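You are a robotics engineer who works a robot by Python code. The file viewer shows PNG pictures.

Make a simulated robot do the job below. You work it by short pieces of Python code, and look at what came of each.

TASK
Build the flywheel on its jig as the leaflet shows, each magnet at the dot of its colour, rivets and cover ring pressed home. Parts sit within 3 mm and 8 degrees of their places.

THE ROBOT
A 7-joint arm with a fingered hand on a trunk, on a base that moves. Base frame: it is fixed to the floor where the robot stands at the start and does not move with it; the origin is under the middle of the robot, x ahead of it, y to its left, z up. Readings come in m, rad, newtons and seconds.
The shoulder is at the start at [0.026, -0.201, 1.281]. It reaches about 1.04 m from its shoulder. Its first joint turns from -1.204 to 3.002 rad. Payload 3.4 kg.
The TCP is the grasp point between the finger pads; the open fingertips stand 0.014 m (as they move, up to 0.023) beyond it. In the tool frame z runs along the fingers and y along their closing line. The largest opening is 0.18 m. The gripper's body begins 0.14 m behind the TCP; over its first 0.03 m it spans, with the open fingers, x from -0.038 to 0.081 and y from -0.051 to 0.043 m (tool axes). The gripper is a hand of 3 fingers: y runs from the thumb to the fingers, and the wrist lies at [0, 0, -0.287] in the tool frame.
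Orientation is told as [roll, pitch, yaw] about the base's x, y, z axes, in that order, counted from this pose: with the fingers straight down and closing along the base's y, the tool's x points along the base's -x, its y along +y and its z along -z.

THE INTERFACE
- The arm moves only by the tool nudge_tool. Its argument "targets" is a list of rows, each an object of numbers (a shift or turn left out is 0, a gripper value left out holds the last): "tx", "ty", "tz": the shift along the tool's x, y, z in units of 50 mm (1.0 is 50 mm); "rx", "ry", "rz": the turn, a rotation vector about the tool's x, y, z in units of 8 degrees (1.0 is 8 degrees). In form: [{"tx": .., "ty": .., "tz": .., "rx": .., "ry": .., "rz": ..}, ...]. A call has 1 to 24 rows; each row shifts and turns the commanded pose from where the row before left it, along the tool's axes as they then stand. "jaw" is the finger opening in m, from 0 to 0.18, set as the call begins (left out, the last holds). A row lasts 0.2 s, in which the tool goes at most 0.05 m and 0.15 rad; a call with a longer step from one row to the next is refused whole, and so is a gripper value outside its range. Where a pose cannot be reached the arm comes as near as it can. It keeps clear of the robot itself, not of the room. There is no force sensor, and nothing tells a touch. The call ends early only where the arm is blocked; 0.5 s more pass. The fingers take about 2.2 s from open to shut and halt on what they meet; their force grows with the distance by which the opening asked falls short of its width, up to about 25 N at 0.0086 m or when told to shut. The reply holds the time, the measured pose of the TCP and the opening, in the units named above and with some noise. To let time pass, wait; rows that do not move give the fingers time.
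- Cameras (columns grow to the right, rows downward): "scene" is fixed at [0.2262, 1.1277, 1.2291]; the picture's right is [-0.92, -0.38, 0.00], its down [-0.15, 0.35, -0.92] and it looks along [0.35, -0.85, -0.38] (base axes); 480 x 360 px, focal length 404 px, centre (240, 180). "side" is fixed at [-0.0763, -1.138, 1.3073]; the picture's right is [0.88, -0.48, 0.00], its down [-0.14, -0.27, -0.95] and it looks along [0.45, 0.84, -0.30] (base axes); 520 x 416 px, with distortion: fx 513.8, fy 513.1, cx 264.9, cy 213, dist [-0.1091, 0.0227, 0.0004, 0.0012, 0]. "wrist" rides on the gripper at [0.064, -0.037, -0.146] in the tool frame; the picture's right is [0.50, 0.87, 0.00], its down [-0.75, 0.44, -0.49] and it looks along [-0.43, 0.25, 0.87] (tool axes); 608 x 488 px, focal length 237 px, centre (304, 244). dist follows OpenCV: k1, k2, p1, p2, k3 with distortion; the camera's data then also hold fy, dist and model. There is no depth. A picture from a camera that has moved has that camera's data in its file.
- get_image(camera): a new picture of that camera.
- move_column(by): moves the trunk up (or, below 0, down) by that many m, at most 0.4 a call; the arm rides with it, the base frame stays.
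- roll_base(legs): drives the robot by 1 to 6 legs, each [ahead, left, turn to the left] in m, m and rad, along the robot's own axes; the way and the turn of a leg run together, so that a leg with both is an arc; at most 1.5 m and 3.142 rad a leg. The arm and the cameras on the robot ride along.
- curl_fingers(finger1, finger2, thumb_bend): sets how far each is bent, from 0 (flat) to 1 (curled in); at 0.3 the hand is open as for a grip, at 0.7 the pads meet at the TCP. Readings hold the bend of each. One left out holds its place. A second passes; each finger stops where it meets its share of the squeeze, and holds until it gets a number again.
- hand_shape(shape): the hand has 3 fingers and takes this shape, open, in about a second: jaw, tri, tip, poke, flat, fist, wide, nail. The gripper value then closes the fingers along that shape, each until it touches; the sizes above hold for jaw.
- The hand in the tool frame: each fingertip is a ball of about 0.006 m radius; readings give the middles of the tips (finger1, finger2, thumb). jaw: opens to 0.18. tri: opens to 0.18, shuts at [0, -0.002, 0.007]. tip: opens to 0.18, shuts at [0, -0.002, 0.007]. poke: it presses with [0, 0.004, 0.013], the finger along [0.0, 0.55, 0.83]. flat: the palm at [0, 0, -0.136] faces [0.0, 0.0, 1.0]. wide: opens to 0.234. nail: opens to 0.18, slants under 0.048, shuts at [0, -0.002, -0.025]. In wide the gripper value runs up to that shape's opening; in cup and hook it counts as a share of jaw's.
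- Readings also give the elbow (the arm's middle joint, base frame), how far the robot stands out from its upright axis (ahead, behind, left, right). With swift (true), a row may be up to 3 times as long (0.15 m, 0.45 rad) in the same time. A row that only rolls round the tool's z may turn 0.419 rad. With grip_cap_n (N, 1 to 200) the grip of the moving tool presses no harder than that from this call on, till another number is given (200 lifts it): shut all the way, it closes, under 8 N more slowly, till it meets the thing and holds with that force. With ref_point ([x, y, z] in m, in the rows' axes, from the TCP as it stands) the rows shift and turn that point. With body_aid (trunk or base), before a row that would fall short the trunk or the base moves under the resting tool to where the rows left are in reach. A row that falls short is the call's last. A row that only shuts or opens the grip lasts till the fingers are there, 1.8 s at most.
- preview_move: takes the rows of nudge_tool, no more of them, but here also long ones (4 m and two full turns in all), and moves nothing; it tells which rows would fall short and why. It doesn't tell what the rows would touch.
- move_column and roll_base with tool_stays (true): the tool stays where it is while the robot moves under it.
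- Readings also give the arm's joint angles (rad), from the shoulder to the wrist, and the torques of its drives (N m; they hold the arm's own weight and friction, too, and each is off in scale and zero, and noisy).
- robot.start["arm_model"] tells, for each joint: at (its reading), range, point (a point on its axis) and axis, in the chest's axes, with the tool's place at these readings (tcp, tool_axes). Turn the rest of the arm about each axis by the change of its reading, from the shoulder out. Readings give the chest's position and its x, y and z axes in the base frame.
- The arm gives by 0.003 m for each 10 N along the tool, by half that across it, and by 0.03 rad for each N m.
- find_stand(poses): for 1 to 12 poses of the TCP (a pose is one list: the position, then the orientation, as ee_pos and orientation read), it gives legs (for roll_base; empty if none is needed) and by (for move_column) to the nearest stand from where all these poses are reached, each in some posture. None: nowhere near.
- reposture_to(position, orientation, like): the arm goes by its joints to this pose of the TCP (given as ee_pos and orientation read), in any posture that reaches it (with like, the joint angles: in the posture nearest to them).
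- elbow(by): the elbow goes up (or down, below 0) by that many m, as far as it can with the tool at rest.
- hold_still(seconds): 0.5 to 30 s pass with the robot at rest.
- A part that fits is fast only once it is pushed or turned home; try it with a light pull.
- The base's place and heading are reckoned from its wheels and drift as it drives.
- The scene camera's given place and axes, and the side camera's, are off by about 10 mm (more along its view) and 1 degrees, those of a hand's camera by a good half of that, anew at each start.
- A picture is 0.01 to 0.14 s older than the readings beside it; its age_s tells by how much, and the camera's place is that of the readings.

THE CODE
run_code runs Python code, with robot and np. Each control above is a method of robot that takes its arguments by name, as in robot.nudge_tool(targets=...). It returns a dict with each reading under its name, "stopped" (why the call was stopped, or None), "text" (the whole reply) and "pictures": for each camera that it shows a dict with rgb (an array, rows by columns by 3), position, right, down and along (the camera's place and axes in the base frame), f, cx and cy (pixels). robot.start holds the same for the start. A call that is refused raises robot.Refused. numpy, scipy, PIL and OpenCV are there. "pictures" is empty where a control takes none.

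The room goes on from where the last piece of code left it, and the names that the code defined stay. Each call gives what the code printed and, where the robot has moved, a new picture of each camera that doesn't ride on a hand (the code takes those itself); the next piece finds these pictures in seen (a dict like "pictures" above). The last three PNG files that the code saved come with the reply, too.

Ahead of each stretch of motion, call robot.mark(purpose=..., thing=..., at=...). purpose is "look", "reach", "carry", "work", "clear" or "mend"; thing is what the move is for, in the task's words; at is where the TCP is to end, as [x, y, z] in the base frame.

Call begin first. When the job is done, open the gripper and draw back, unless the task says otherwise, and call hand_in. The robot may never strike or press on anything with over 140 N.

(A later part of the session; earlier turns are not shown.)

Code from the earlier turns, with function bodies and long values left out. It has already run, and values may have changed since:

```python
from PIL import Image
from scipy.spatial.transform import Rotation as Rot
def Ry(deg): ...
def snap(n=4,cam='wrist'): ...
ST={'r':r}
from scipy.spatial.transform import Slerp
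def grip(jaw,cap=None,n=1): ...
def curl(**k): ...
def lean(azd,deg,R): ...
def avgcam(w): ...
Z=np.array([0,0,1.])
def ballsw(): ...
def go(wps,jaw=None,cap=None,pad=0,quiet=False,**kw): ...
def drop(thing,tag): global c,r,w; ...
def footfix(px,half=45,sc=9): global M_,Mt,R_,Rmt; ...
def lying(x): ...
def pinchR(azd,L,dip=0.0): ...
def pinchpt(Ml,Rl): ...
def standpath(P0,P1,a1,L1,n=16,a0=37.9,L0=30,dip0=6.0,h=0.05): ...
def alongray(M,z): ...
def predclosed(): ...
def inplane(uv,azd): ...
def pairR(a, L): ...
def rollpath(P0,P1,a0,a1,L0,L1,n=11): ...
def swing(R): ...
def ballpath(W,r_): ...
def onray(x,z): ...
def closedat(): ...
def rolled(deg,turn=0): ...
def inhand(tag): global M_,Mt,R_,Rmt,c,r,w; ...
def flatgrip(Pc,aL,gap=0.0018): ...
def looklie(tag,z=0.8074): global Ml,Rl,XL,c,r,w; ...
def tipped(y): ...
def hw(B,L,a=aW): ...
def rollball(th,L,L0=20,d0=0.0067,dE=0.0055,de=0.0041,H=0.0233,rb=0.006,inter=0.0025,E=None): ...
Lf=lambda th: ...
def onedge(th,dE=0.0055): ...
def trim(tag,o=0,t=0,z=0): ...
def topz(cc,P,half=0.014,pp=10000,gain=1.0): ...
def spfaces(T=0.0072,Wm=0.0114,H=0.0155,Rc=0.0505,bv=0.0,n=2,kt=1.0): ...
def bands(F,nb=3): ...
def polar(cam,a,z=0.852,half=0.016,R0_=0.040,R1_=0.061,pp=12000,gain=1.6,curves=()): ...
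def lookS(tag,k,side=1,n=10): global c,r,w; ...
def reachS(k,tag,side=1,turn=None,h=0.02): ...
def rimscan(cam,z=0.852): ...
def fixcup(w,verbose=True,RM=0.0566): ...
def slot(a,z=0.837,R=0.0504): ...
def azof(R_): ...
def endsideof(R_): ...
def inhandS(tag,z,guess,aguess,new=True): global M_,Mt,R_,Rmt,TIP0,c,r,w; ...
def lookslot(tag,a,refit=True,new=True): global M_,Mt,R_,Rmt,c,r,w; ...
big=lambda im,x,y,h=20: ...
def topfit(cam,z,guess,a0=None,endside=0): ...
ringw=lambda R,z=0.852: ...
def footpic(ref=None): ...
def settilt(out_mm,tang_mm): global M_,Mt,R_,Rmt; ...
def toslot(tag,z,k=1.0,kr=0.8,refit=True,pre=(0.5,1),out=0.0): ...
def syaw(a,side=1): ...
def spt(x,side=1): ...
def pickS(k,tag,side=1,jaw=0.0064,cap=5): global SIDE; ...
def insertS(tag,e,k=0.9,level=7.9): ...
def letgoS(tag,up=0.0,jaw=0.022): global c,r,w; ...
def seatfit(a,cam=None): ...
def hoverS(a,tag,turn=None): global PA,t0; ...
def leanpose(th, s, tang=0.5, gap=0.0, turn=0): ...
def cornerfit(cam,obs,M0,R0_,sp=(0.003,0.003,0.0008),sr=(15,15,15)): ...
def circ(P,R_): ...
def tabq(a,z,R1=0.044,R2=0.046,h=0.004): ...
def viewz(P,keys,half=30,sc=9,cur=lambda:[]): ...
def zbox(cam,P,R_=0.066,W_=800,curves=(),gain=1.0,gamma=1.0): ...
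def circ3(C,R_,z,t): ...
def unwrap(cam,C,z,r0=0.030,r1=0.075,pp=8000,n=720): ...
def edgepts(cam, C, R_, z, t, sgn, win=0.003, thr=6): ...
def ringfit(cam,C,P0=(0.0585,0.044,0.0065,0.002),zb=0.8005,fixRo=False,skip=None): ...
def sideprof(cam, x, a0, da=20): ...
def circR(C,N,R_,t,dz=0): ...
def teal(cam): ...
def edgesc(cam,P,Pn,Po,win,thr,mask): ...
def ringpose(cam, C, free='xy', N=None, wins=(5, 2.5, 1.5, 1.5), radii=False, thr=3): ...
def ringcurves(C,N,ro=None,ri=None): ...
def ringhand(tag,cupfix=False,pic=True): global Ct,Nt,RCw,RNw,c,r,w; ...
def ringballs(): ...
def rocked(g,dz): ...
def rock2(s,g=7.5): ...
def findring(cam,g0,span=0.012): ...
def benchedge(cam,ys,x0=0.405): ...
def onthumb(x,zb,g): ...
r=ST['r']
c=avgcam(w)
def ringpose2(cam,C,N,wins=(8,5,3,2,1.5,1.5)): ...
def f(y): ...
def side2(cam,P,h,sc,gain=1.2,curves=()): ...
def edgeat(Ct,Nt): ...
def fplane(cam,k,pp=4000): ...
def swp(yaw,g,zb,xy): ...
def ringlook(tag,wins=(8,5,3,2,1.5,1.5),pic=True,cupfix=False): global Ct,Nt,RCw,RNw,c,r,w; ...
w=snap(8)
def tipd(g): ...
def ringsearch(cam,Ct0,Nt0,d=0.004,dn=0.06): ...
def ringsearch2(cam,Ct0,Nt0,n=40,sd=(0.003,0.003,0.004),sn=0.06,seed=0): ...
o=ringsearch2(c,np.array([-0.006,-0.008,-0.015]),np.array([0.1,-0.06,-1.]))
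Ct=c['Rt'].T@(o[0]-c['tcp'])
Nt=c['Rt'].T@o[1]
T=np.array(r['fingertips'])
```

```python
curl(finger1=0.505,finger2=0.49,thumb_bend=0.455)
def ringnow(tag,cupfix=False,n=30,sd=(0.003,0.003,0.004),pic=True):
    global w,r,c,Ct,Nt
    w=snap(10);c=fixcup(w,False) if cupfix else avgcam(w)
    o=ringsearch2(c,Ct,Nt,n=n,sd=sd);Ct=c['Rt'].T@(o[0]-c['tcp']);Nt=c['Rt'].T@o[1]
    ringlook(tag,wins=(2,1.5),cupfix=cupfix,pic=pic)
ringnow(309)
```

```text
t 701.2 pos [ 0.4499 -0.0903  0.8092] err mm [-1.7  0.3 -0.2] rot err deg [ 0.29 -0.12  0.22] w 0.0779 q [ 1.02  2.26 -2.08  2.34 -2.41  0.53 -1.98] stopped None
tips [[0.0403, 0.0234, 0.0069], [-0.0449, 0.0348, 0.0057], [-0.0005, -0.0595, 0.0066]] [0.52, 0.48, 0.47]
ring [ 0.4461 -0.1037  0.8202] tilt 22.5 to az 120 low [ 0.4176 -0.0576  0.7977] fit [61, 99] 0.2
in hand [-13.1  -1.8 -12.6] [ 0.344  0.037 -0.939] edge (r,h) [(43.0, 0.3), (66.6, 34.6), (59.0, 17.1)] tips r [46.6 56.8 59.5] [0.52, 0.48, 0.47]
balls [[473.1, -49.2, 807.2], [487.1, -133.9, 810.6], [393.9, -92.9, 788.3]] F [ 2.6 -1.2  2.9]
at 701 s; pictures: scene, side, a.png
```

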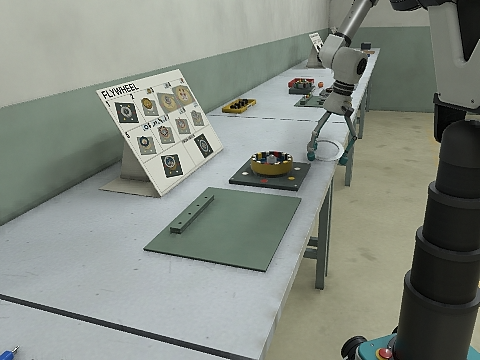

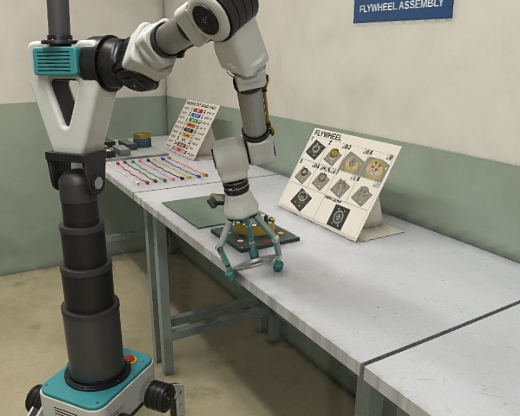

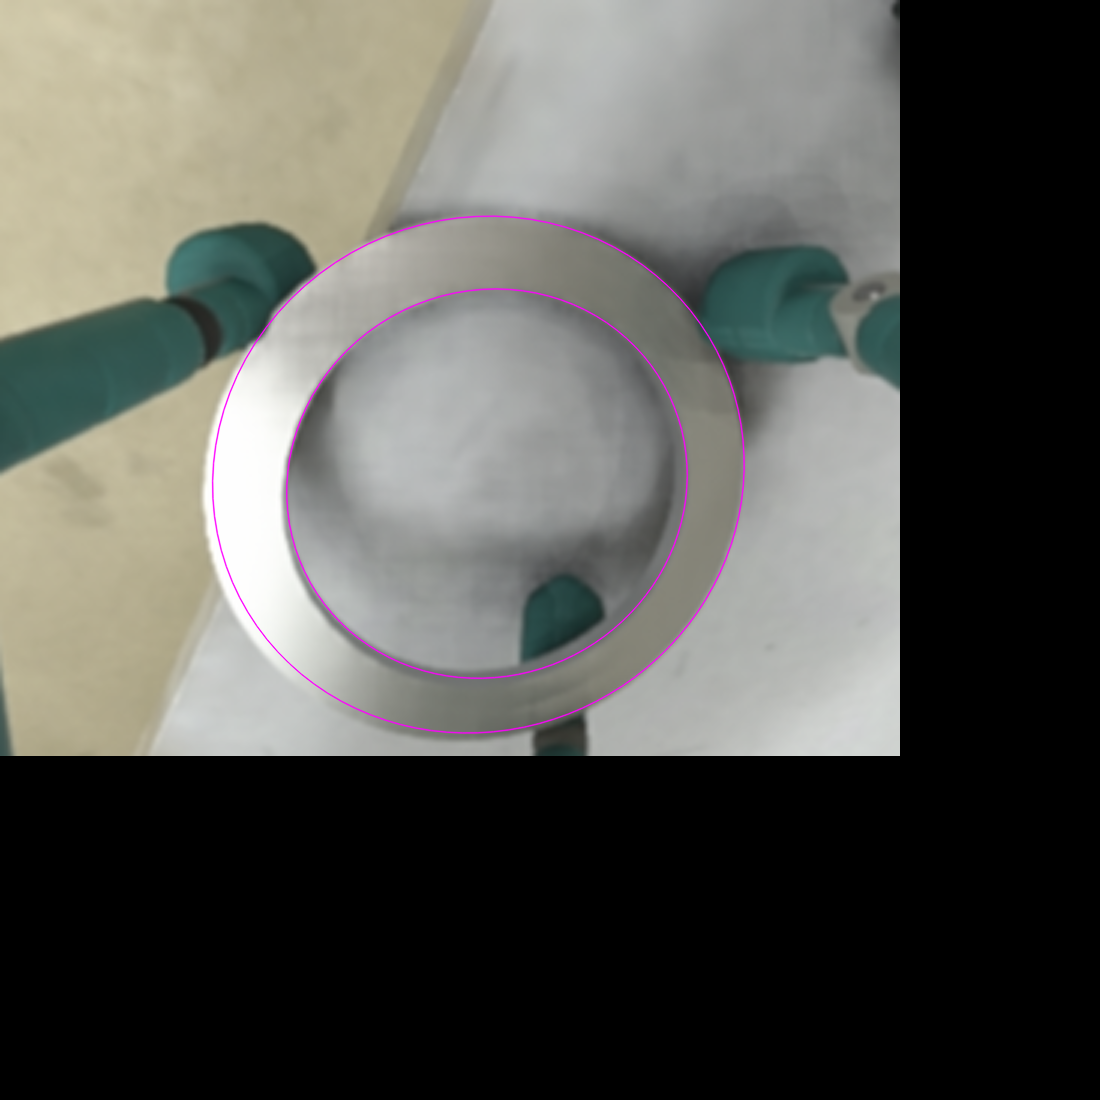

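```python
o=ringsearch2(c,Ct+[0,0,-0.003],Nt+[0.03,0,0],n=60,sd=(0.002,0.002,0.002),sn=0.04,seed=1);Ct=c['Rt'].T@(o[0]-c['tcp']);Nt=c['Rt'].T@o[1]
ringlook(309,wins=(2,1.5))
T=np.array(r['fingertips']);print('ball over ring plane',((T-Ct)@Nt*1000).round(1),'radial in ring plane',(np.linalg.norm((T-Ct)-np.outer((T-Ct)@Nt,Nt),axis=1)*1000).round(1))
v_side=snap(20,'side');v_scene=snap(20,'scene')
Image.fromarray(np.hstack([side2(v_scene,RCw,34,12),side2(v_side,RCw,34,12)])).save('b.png')
print(r['text'])
```

```text
ring [ 0.4454 -0.103   0.823 ] tilt 21.8 to az 113 low [ 0.4258 -0.0522  0.8012] fit [106, 120] 0.1
in hand [-12.4  -1.8 -15.6] [ 0.353  0.085 -0.932] edge (r,h) [(43.0, 1.6), (66.3, 36.4), (59.2, 23.1)] tips r [46.6 56.8 59.5] [0.52, 0.48, 0.47]
balls [[473.1, -49.2, 807.2], [487.1, -133.9, 810.6], [393.9, -92.9, 788.3]] F [ 2.6 -1.2  2.9]
ball over ring plane [ -0.2 -28.2 -21.4] radial in ring plane [62.6 45.4 59.2]
clock: 701.2
ee_pos: [0.4499, -0.0903, 0.8092]
orientation: [0.231, 0.005, -1.532]
gripper_width: 0.0779
shape: fingers
bend: [0.52, 0.48, 0.47]
fingertips: [[0.0403, 0.0234, 0.0069], [-0.0449, 0.0348, 0.0057], [-0.0005, -0.0595, 0.0066]]
joint angles: [1.025, 2.264, -2.079, 2.335, -2.412, 0.532, -1.979]
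joint torques: [-6.82, 8.93, 4.38, 3.98, 0.37, 0.09, -0.01]
elbow: [0.2923, -0.2612, 1.3968]
trunk travel left (down, up): [-0.396, 0.146]
robot x, y, heading: [0.0959, 0.2474, 0.695]
stands out: [0.265, 0.271, 0.258, 0.6]
chest position: [0.1035, 0.2465, 1.2884]
chest axes: [[0.7693, 0.6387, -0.0156], [-0.6387, 0.7694, 0.0058], [0.0158, 0.0055, 0.9999]]
at 701 s; pictures: a.png, b.png
```

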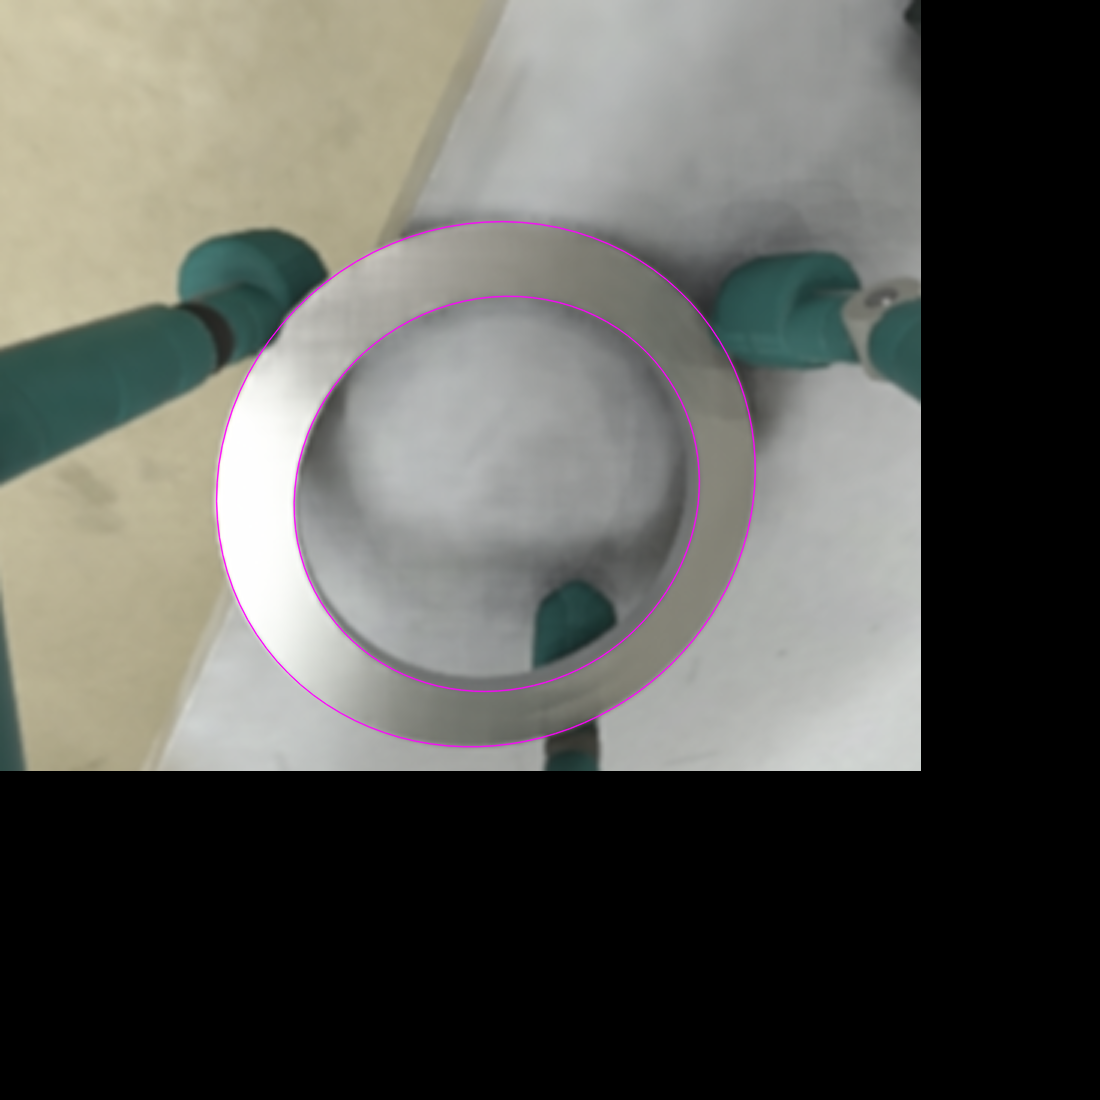

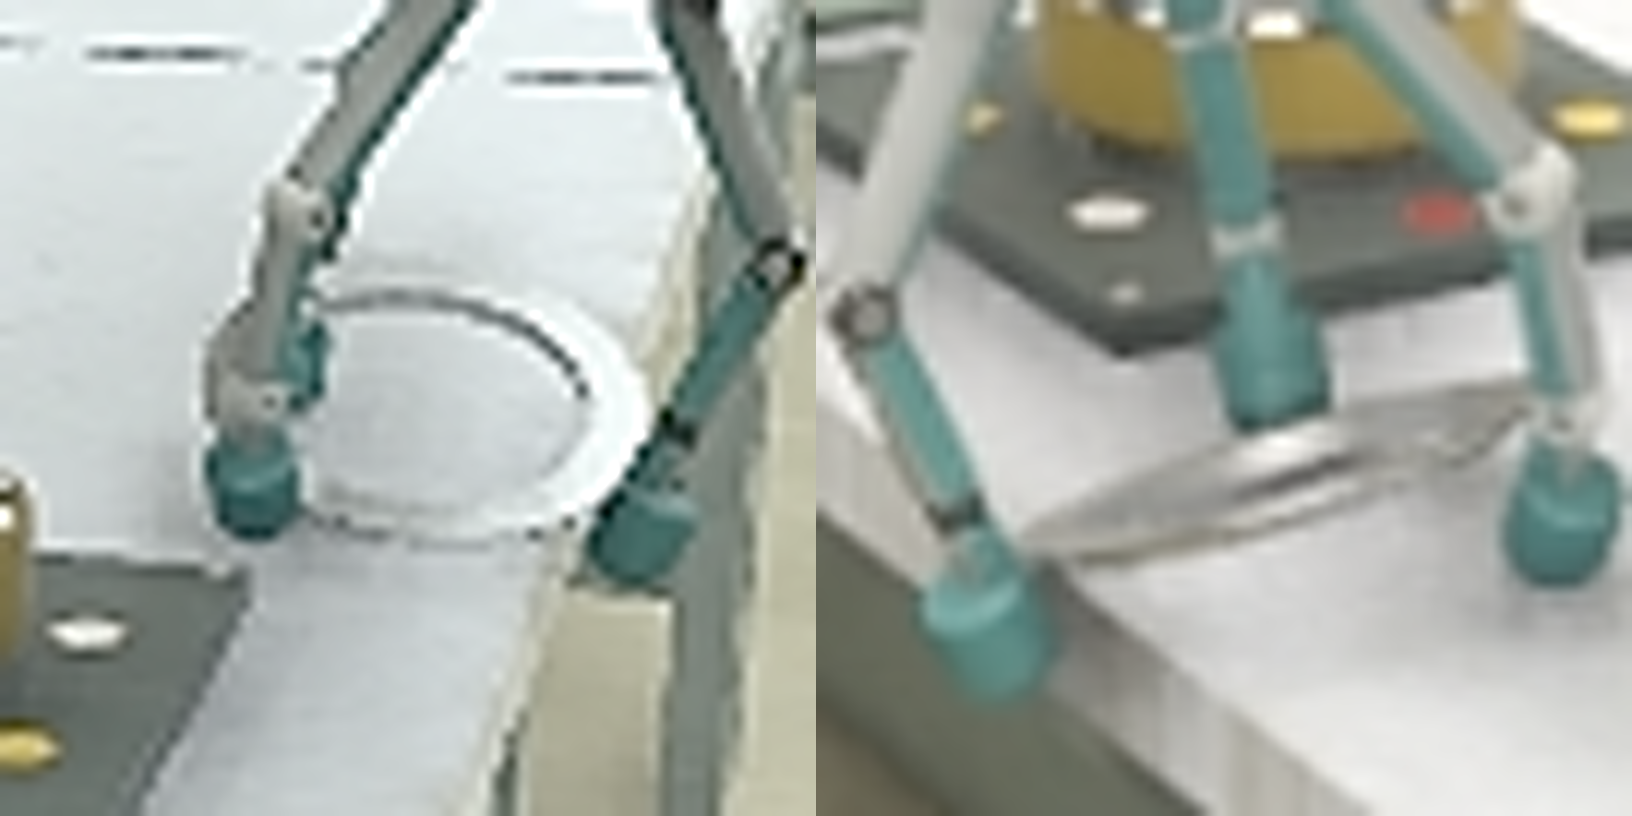

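```python
pA=ST['p'].copy();RA=ST['R'].copy();piv=pA+(np.array([0.474,-0.07,0.8072])-c['tcp'])
def tipd(g,sh):
    Rq=lean(182,g,RA);return (piv+(Rq@RA.T)@(pA-piv)+np.array([-0.003,0,0.0003])*sh,Rq)
W=[tipd(g,s) for g,s in ((1.5,0.5),(4,1),(6,1))]
T=np.array(r['fingertips']);print([((p+T@R_.T-(pA+T@RA.T)+ballsw())*1000).round(1).tolist() for p,R_ in W[-1:]])
go(W)
Nt=Nt+[-0.15,-0.04,0];Ct=Ct+[0,0,-0.005]
ringnow(310,n=50)
```

```text
[[[470.1, -49.2, 807.5], [483.6, -134.0, 812.0], [393.3, -92.8, 780.3]]]
t 702.4 pos [ 0.4458 -0.0895  0.8067] err mm [-2.8  1.1 -0.4] rot err deg [ 0.18 -0.26  0.28] w 0.0827 q [ 1.18  2.37 -2.22  2.39 -2.63  0.56 -1.93] stopped None
ring [ 0.436  -0.0988  0.8177] tilt 14.6 to az 110 low [ 0.4181 -0.045   0.8028] fit [97, 120] 0.11
in hand [ -9.3  -6.6 -14.6] [ 0.245  0.251 -0.937] edge (r,h) [(43.8, 1.6), (62.5, 23.2), (63.2, 34.3)] tips r [48.9 59.6 62.9] [0.51, 0.47, 0.45]
balls [[470.4, -45.9, 809.1], [484.3, -135.4, 812.0], [389.8, -91.2, 778.8]] F [ 2.6 -1.1  0.4]
at 702 s; pictures: scene, side, a.png
```

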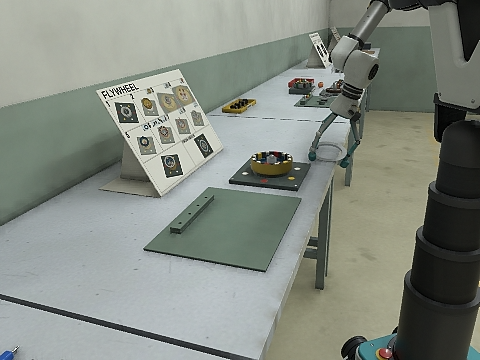

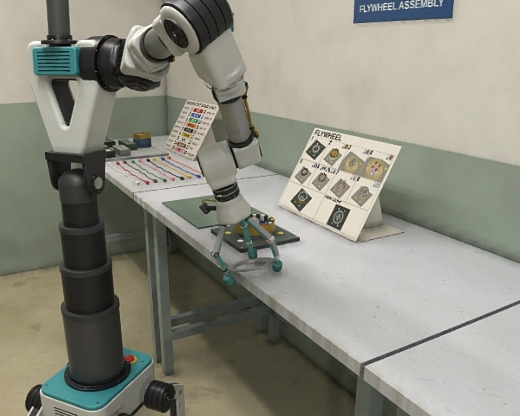

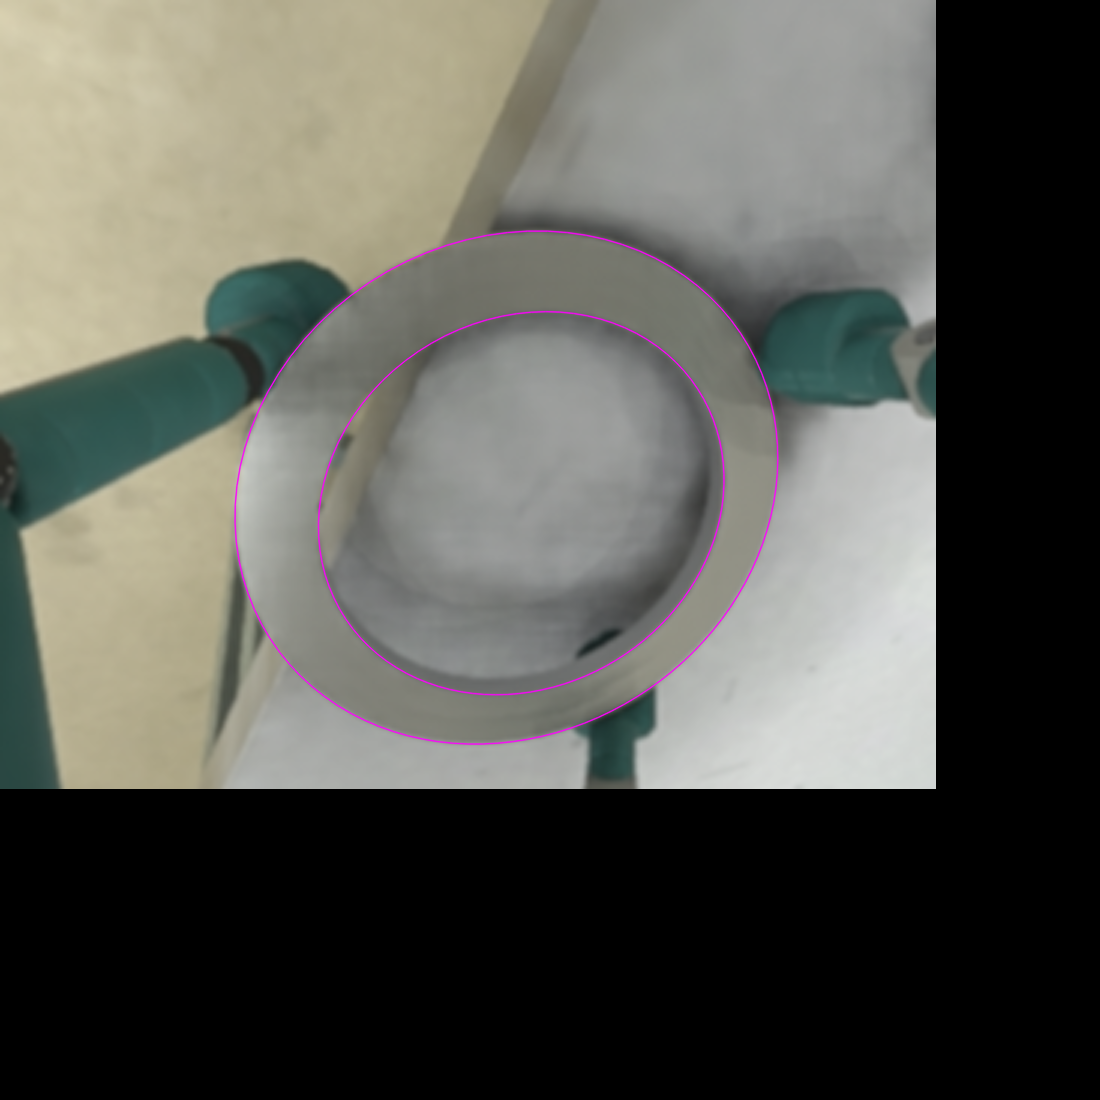

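```python
pA=ST['p'].copy();RA=ST['R'].copy();Rl=Ry(272);F1=np.array([0.042,0.025,0.0065]);piv=pA+RA@F1;print(piv,np.degrees(Rot.from_matrix(RA@Rl.T).as_rotvec()))
sl=Slerp([0,1],Rot.from_matrix([RA,Rl]));W=[]
for s in (0.15,0.45,0.78,1.0):
    Rq=sl(s).as_matrix();W.append((np.r_[piv[:2],piv[2]+(0.8092-piv[2])*s]-Rq@F1,Rq))
p1=W[-1][0];tgt=np.array([0.497,-0.088,p1[2]])
W+=[(p1+(tgt-p1)*s,Rl) for s in (0.12,0.38,0.68,0.9,1.0)]
T=np.array(r['fingertips']);print(np.array([((p+T@R_.T)*1000).round(0).ravel() for p,R_ in W]))
robot.mark(purpose='mend',thing='cover ring',at=list(tgt))
go(W,cap=4)
w=snap(8);Image.fromarray(np.asarray(w['rgb']).astype(np.uint8)).resize((1216,976),Image.BICUBIC).save('b.png')
Nt=np.array([0.3,0.15,-0.94]);Ct=np.array([-0.008,-0.003,-0.010])
ringnow(311,n=40,sd=(0.005,0.005,0.005))
```

```text
[ 0.4729 -0.0477  0.8092] [  0.6666 -19.0884   0.    ]
[[ 472.  -48.  810.  486. -137.  812.  390.  -93.  784.]
 [ 473.  -48.  810.  486. -137.  811.  388.  -93.  793.]
 [ 473.  -48.  810.  487. -137.  810.  387.  -93.  802.]
 [ 473.  -48.  810.  487. -137.  810.  386.  -93.  809.]
 [ 478.  -47.  810.  492. -137.  810.  392.  -92.  809.]
 [ 491.  -47.  810.  505. -136.  810.  405.  -92.  809.]
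 [ 505.  -46.  810.  519. -135.  810.  419.  -91.  809.]
 [ 516.  -45.  810.  530. -135.  810.  429.  -90.  809.]
 [ 520.  -45.  810.  534. -134.  810.  434.  -90.  809.]]
t 704.8 pos [ 0.4958 -0.0874  0.8172] err mm [-1.2  0.6  1.5] rot err deg [ 0.18 -0.28  0.28] w 0.0825 q [ 0.64  2.09 -1.71  2.11 -1.7   0.5  -2.43] stopped None
ring [ 0.4912 -0.0864  0.8228] tilt 20.6 to az 52 low [ 0.5244 -0.0426  0.8022] fit [92, 111] 0.11
in hand [ 1.  -5.3 -6.5] [ 0.268  0.234 -0.935] edge (r,h) [(52.9, -7.3), (54.8, 19.2), (62.2, 28.0)] tips r [49.5 53.6 63.6] [0.51, 0.49, 0.45]
balls [[518.3, -42.7, 810.8], [525.9, -132.0, 810.1], [433.0, -90.5, 808.9]] F [ 0.3  0.2 -4.6]
at 705 s; pictures: scene, side, b.png, a.png
```

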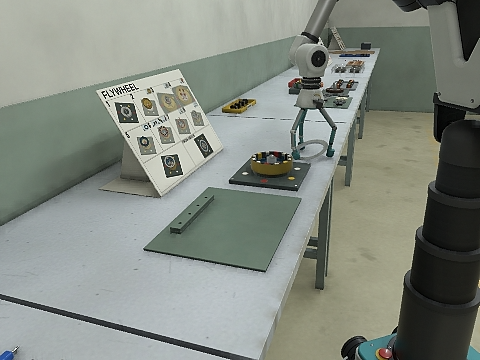

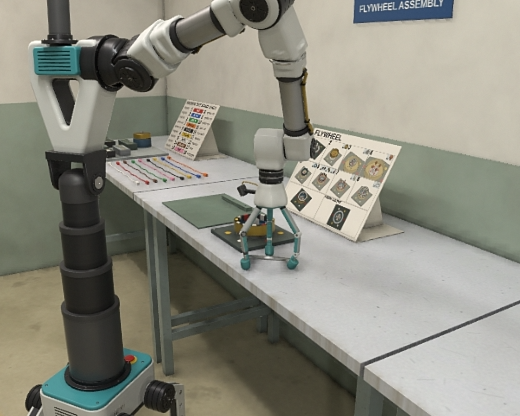

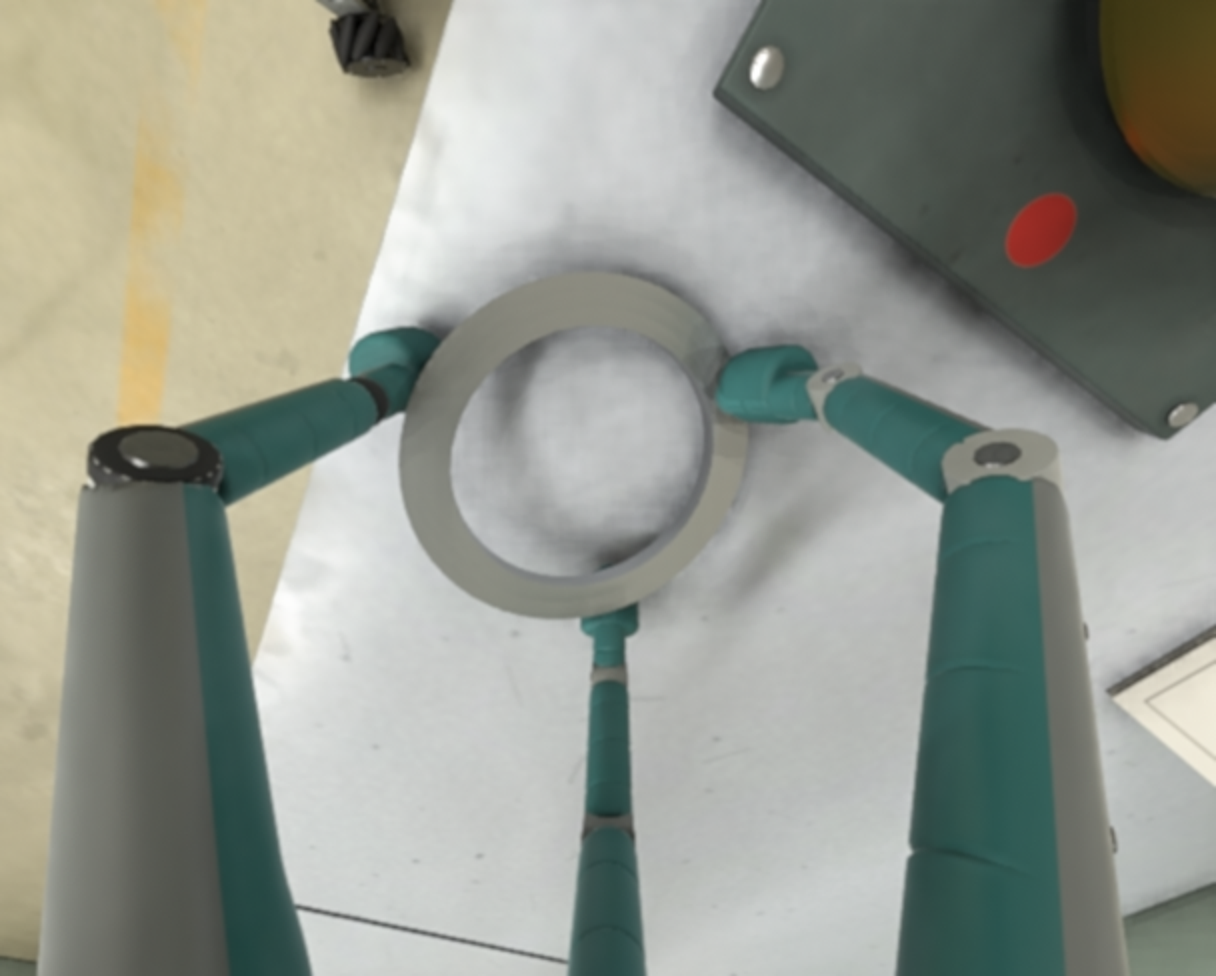

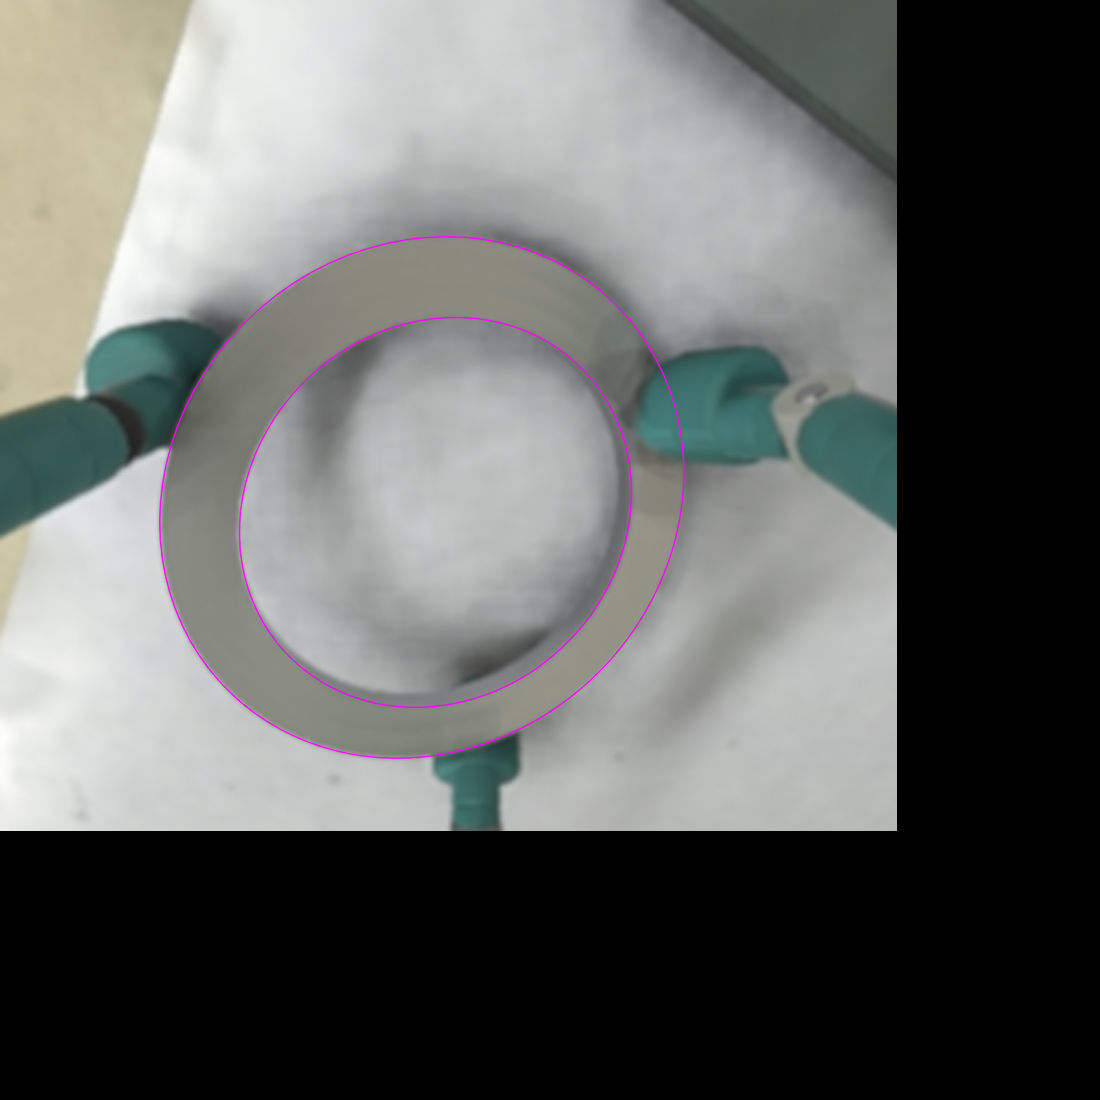

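```python
grip(0.130,8,n=3)
Nt=np.array([0,0,-1.]);Ct=np.array([0.002,0.0,0.0095])
ringnow(312,n=40,sd=(0.005,0.005,0.0005))
o=ringpose(c,np.r_[RCw[:2],0.8067]);print(o)
```

```text
t 706.4 pos [ 0.4959 -0.0876  0.8171] err mm [-1.1  0.4  1.4] rot err deg [ 0.12 -0.28  0.11] w 0.1293 q [ 0.64  2.09 -1.71  2.11 -1.7   0.5  -2.42] stopped None
tips [[0.0623, 0.036, 0.0079], [-0.0612, 0.0355, 0.007], [0.0003, -0.0714, 0.0071]] [0.41, 0.41, 0.41]
ring [ 0.4898 -0.0896  0.8079] tilt 0.4 to az 78 low [ 0.5    -0.0318  0.8075] fit [115, 120] 0.1
in hand [-2.1 -6.9  8.4] [ 0.008  0.006 -1.   ] edge (r,h) [(53.2, -2.0), (56.6, -1.2), (65.6, -1.0)] tips r [72.  70.8 71.4] [0.41, 0.41, 0.41]
balls [[530.3, -23.7, 808.6], [534.4, -147.1, 809.4], [425.3, -89.7, 808.9]] F [ 0.7  0.2 -3. ]
(array([ 0.49  , -0.0898,  0.8067]), array([-0.,  0.,  1.]), np.float64(0.0587000088780643), np.float64(0.04440001163427572), [117, 120], 0.4979202775472494)
at 706 s; pictures: scene, side, a.png
```

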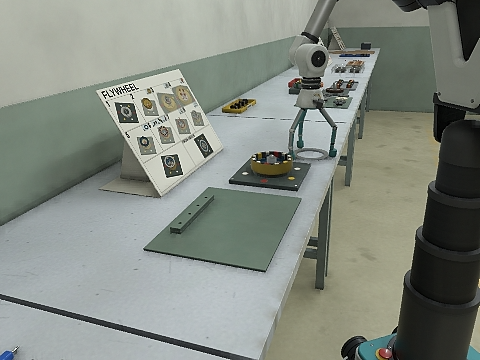

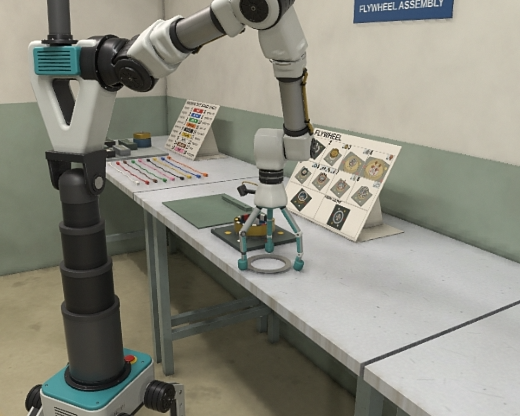

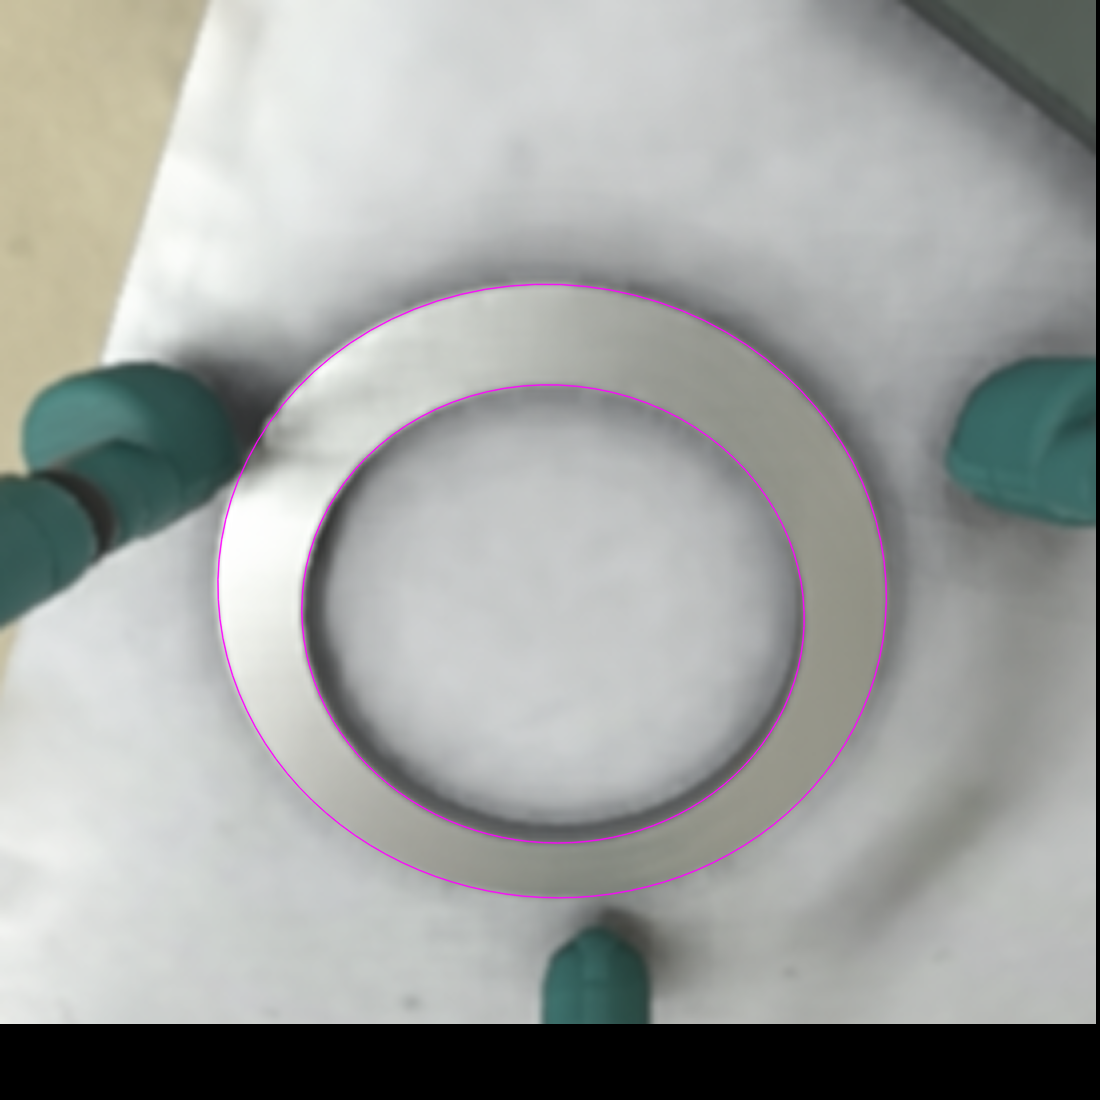

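```python
Rn=Rot.from_rotvec(np.radians([-0.1,0.25,0])).as_matrix()@Ry(272);pA=ST['p'].copy()
xy=pA[:2]+(RCw[:2]-c['tcp'][:2])
robot.mark(purpose='reach',thing='cover ring',at=[xy[0],xy[1],0.8135])
go([(np.r_[pA[:2]*0.3+xy*0.7,0.8157],Rn),(np.r_[xy,0.8155],Rn)],jaw=0.124,cap=8,quiet=True);t0=ST['r']['joint torques']
go([(np.r_[xy,0.8138],Rn),(np.r_[xy,0.8126],Rn)])
Ct=np.array([0,0,0.007]);Nt=np.array([0,0,-1.]);ringlook(313,wins=(5,3,1.5,1.5));ringballs()
```

```text
t 708.1 pos [ 0.489  -0.0902  0.8138] err mm [-1.2  0.1  1.2] rot err deg [-0.02 -0.14  0.05] w 0.1242 q [ 0.63  2.09 -1.72  2.12 -1.72  0.49 -2.41] stopped None
ring [ 0.4899 -0.09    0.8063] tilt 0.3 to az 65 low [ 0.5143 -0.0366  0.806 ] fit [116, 120] 0.1
in hand [-0.7  0.4  6.8] [ 0.003  0.    -1.   ] edge (r,h) [(58.3, -0.0), (59.6, 0.3), (58.3, 0.2)] tips r [67.5 68.8 69.3] [0.43, 0.43, 0.42]
balls [[520.6, -29.4, 806.0], [525.7, -147.8, 806.7], [420.2, -91.5, 805.8]] F [-0.2 -0.7  5.5]
balls over ring top [ 0.1  0.1 -0.7] nominal [ 0.  -0.3 -0.2] radial [67.9 68.  69.7]
at 708 s; pictures: scene, side, a.png
```

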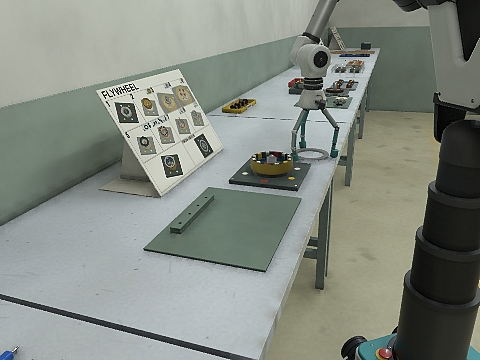

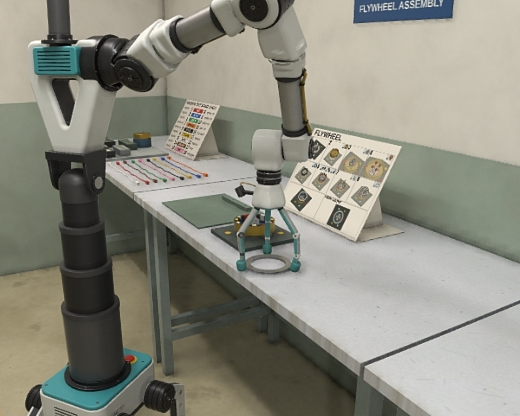

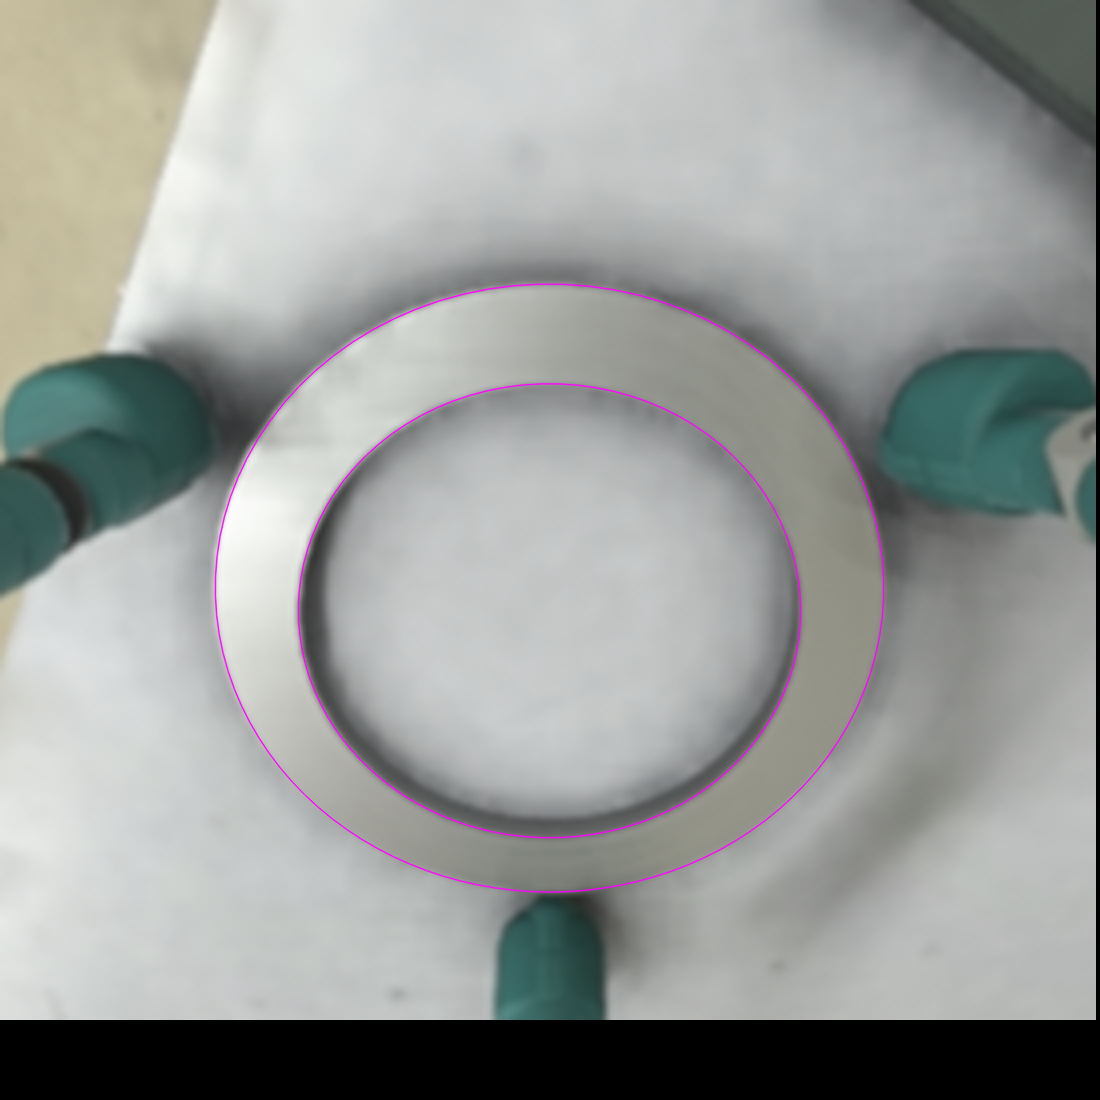

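```python
grip(0.106,6)
ringlook(314,wins=(4,2,1.5,1.5),pic=False);ringballs()
pA=ST['p'].copy()
go([(pA-Z*0.002,None),(pA-Z*0.0042,None),(pA-Z*0.0056,None)],pad=4)
ringlook(315,wins=(4,2,1.5,1.5));ringballs();print(r['fingertips'])
```

```text
t 709.3 pos [ 0.4895 -0.0898  0.8137] err mm [-0.7  0.5  1.1] rot err deg [ 0.1  -0.14  0.05] w 0.1102 q [ 0.63  2.09 -1.72  2.11 -1.71  0.49 -2.41] stopped None
tips [[0.054, 0.031, 0.0064], [-0.0563, 0.0321, 0.0065], [0.0003, -0.0611, 0.0071]] [0.45, 0.44, 0.46]
ring [ 0.4915 -0.0905  0.8068] tilt 0.3 to az 74 low [ 0.5089 -0.0345  0.8064] fit [100, 120] 0.1
in hand [-1.2  1.8  6.8] [ 0.006  0.001 -1.   ] edge (r,h) [(58.5, -0.2), (60.6, 0.5), (56.9, 0.3)] tips r [62.3 64.8 61.1] [0.45, 0.44, 0.46]
balls [[518.7, -34.3, 807.2], [523.8, -144.5, 807.0], [428.6, -91.3, 806.5]] F [ 0.8 -0.3  4.3]
balls over ring top [ 0.8  0.  -0.4] nominal [ 0.2 -0.5 -0.3] radial [62.5 62.9 62.9]
t 710.9 pos [ 0.4881 -0.0898  0.8126] err mm [-2.1  0.5  5.6] rot err deg [ 0.04 -0.25  0.22] w 0.1085 q [ 0.63  2.08 -1.72  2.11 -1.71  0.48 -2.41] stopped None
ring [ 0.4909 -0.0902  0.8061] tilt 0.3 to az 81 low [ 0.5011 -0.0324  0.8058] fit [100, 120] 0.1
in hand [-0.9  2.   6. ] [ 0.005  0.004 -1.   ] edge (r,h) [(58.9, 0.6), (60.4, 1.1), (56.7, 1.2)] tips r [62.8 63.7 61.1] [0.45, 0.45, 0.47]
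balls [[518.6, -34.1, 805.9], [522.2, -143.7, 805.0], [427.9, -92.3, 804.1]] F [ 0.9 -1.4 19.3]
balls over ring top [ 0.1 -1.3 -2. ] nominal [-0.6 -1.1 -1.2] radial [62.6 62.  63.1]
[[0.0542, 0.0317, 0.0063], [-0.0555, 0.0312, 0.0072], [-0.0007, -0.0611, 0.0078]]
at 711 s; pictures: scene, side, a.png
```

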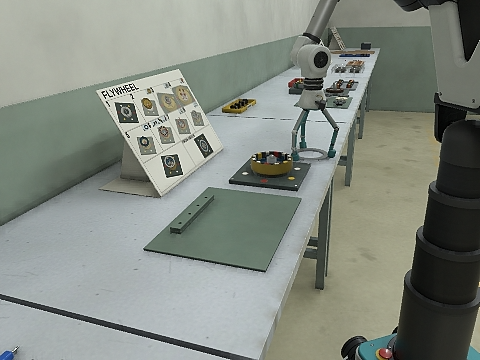

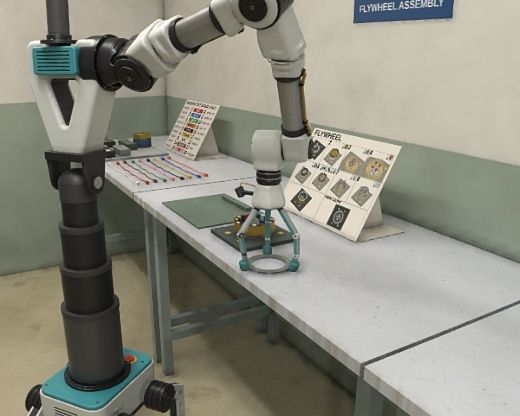

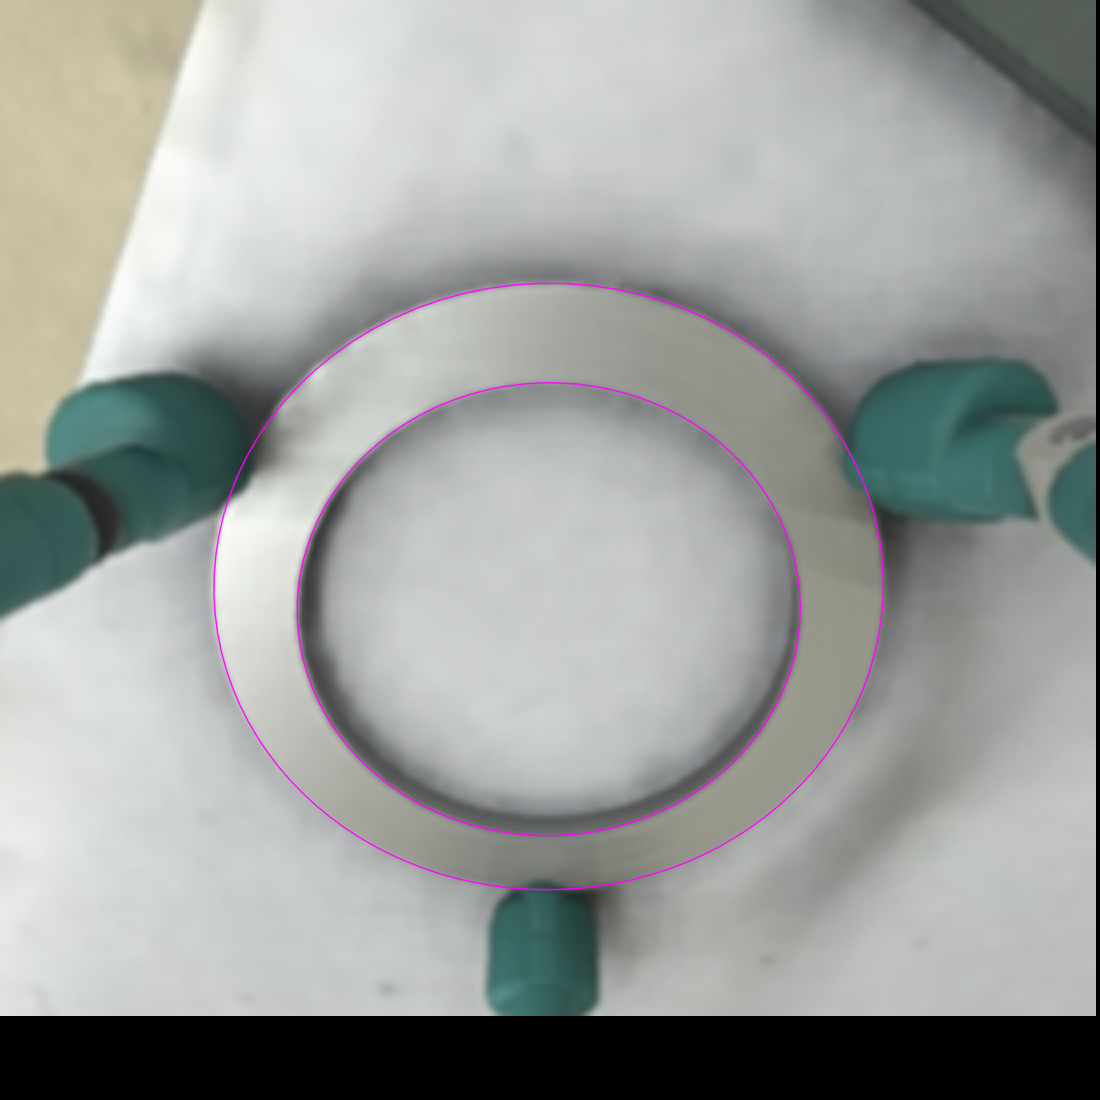

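```python
import inspect
robot.mark(purpose="carry",thing="cover ring",at=[0.556,0.113,0.862])
p=ST['p'].copy()
go([(np.r_[p[:2],0.815],None,0.004),(np.r_[p[:2],0.825],None,0.005)])
ringlook(316);ringballs()
```

```text
t 712.3 pos [ 0.4883 -0.0881  0.8256] err mm [-1.9  2.2  0.6] rot err deg [0.09 0.09 0.17] w 0.1037 q [ 0.62  2.12 -1.7   2.13 -1.68  0.5  -2.44] stopped None
ring [ 0.4884 -0.0895  0.8071] tilt 0.4 to az 80 low [ 0.4986 -0.0317  0.8067] fit [97, 120] 0.1
in hand [-0.9 -0.6 17.7] [ 0.005 -0.004 -1.   ] edge (r,h) [(57.6, -10.8), (59.2, -10.3), (59.3, -10.9)] tips r [57.4 57.6 59.2] [0.47, 0.47, 0.47]
balls [[515.6, -37.7, 817.3], [519.6, -137.4, 818.5], [429.9, -91.1, 817.8]] F [ 0.1 -0.4 -0.3]
balls over ring top [10.6 11.2 10.6] nominal [10.8 10.2 10.9] radial [58.5 57.2 58.5]
at 712 s; pictures: scene, side, a.png
```

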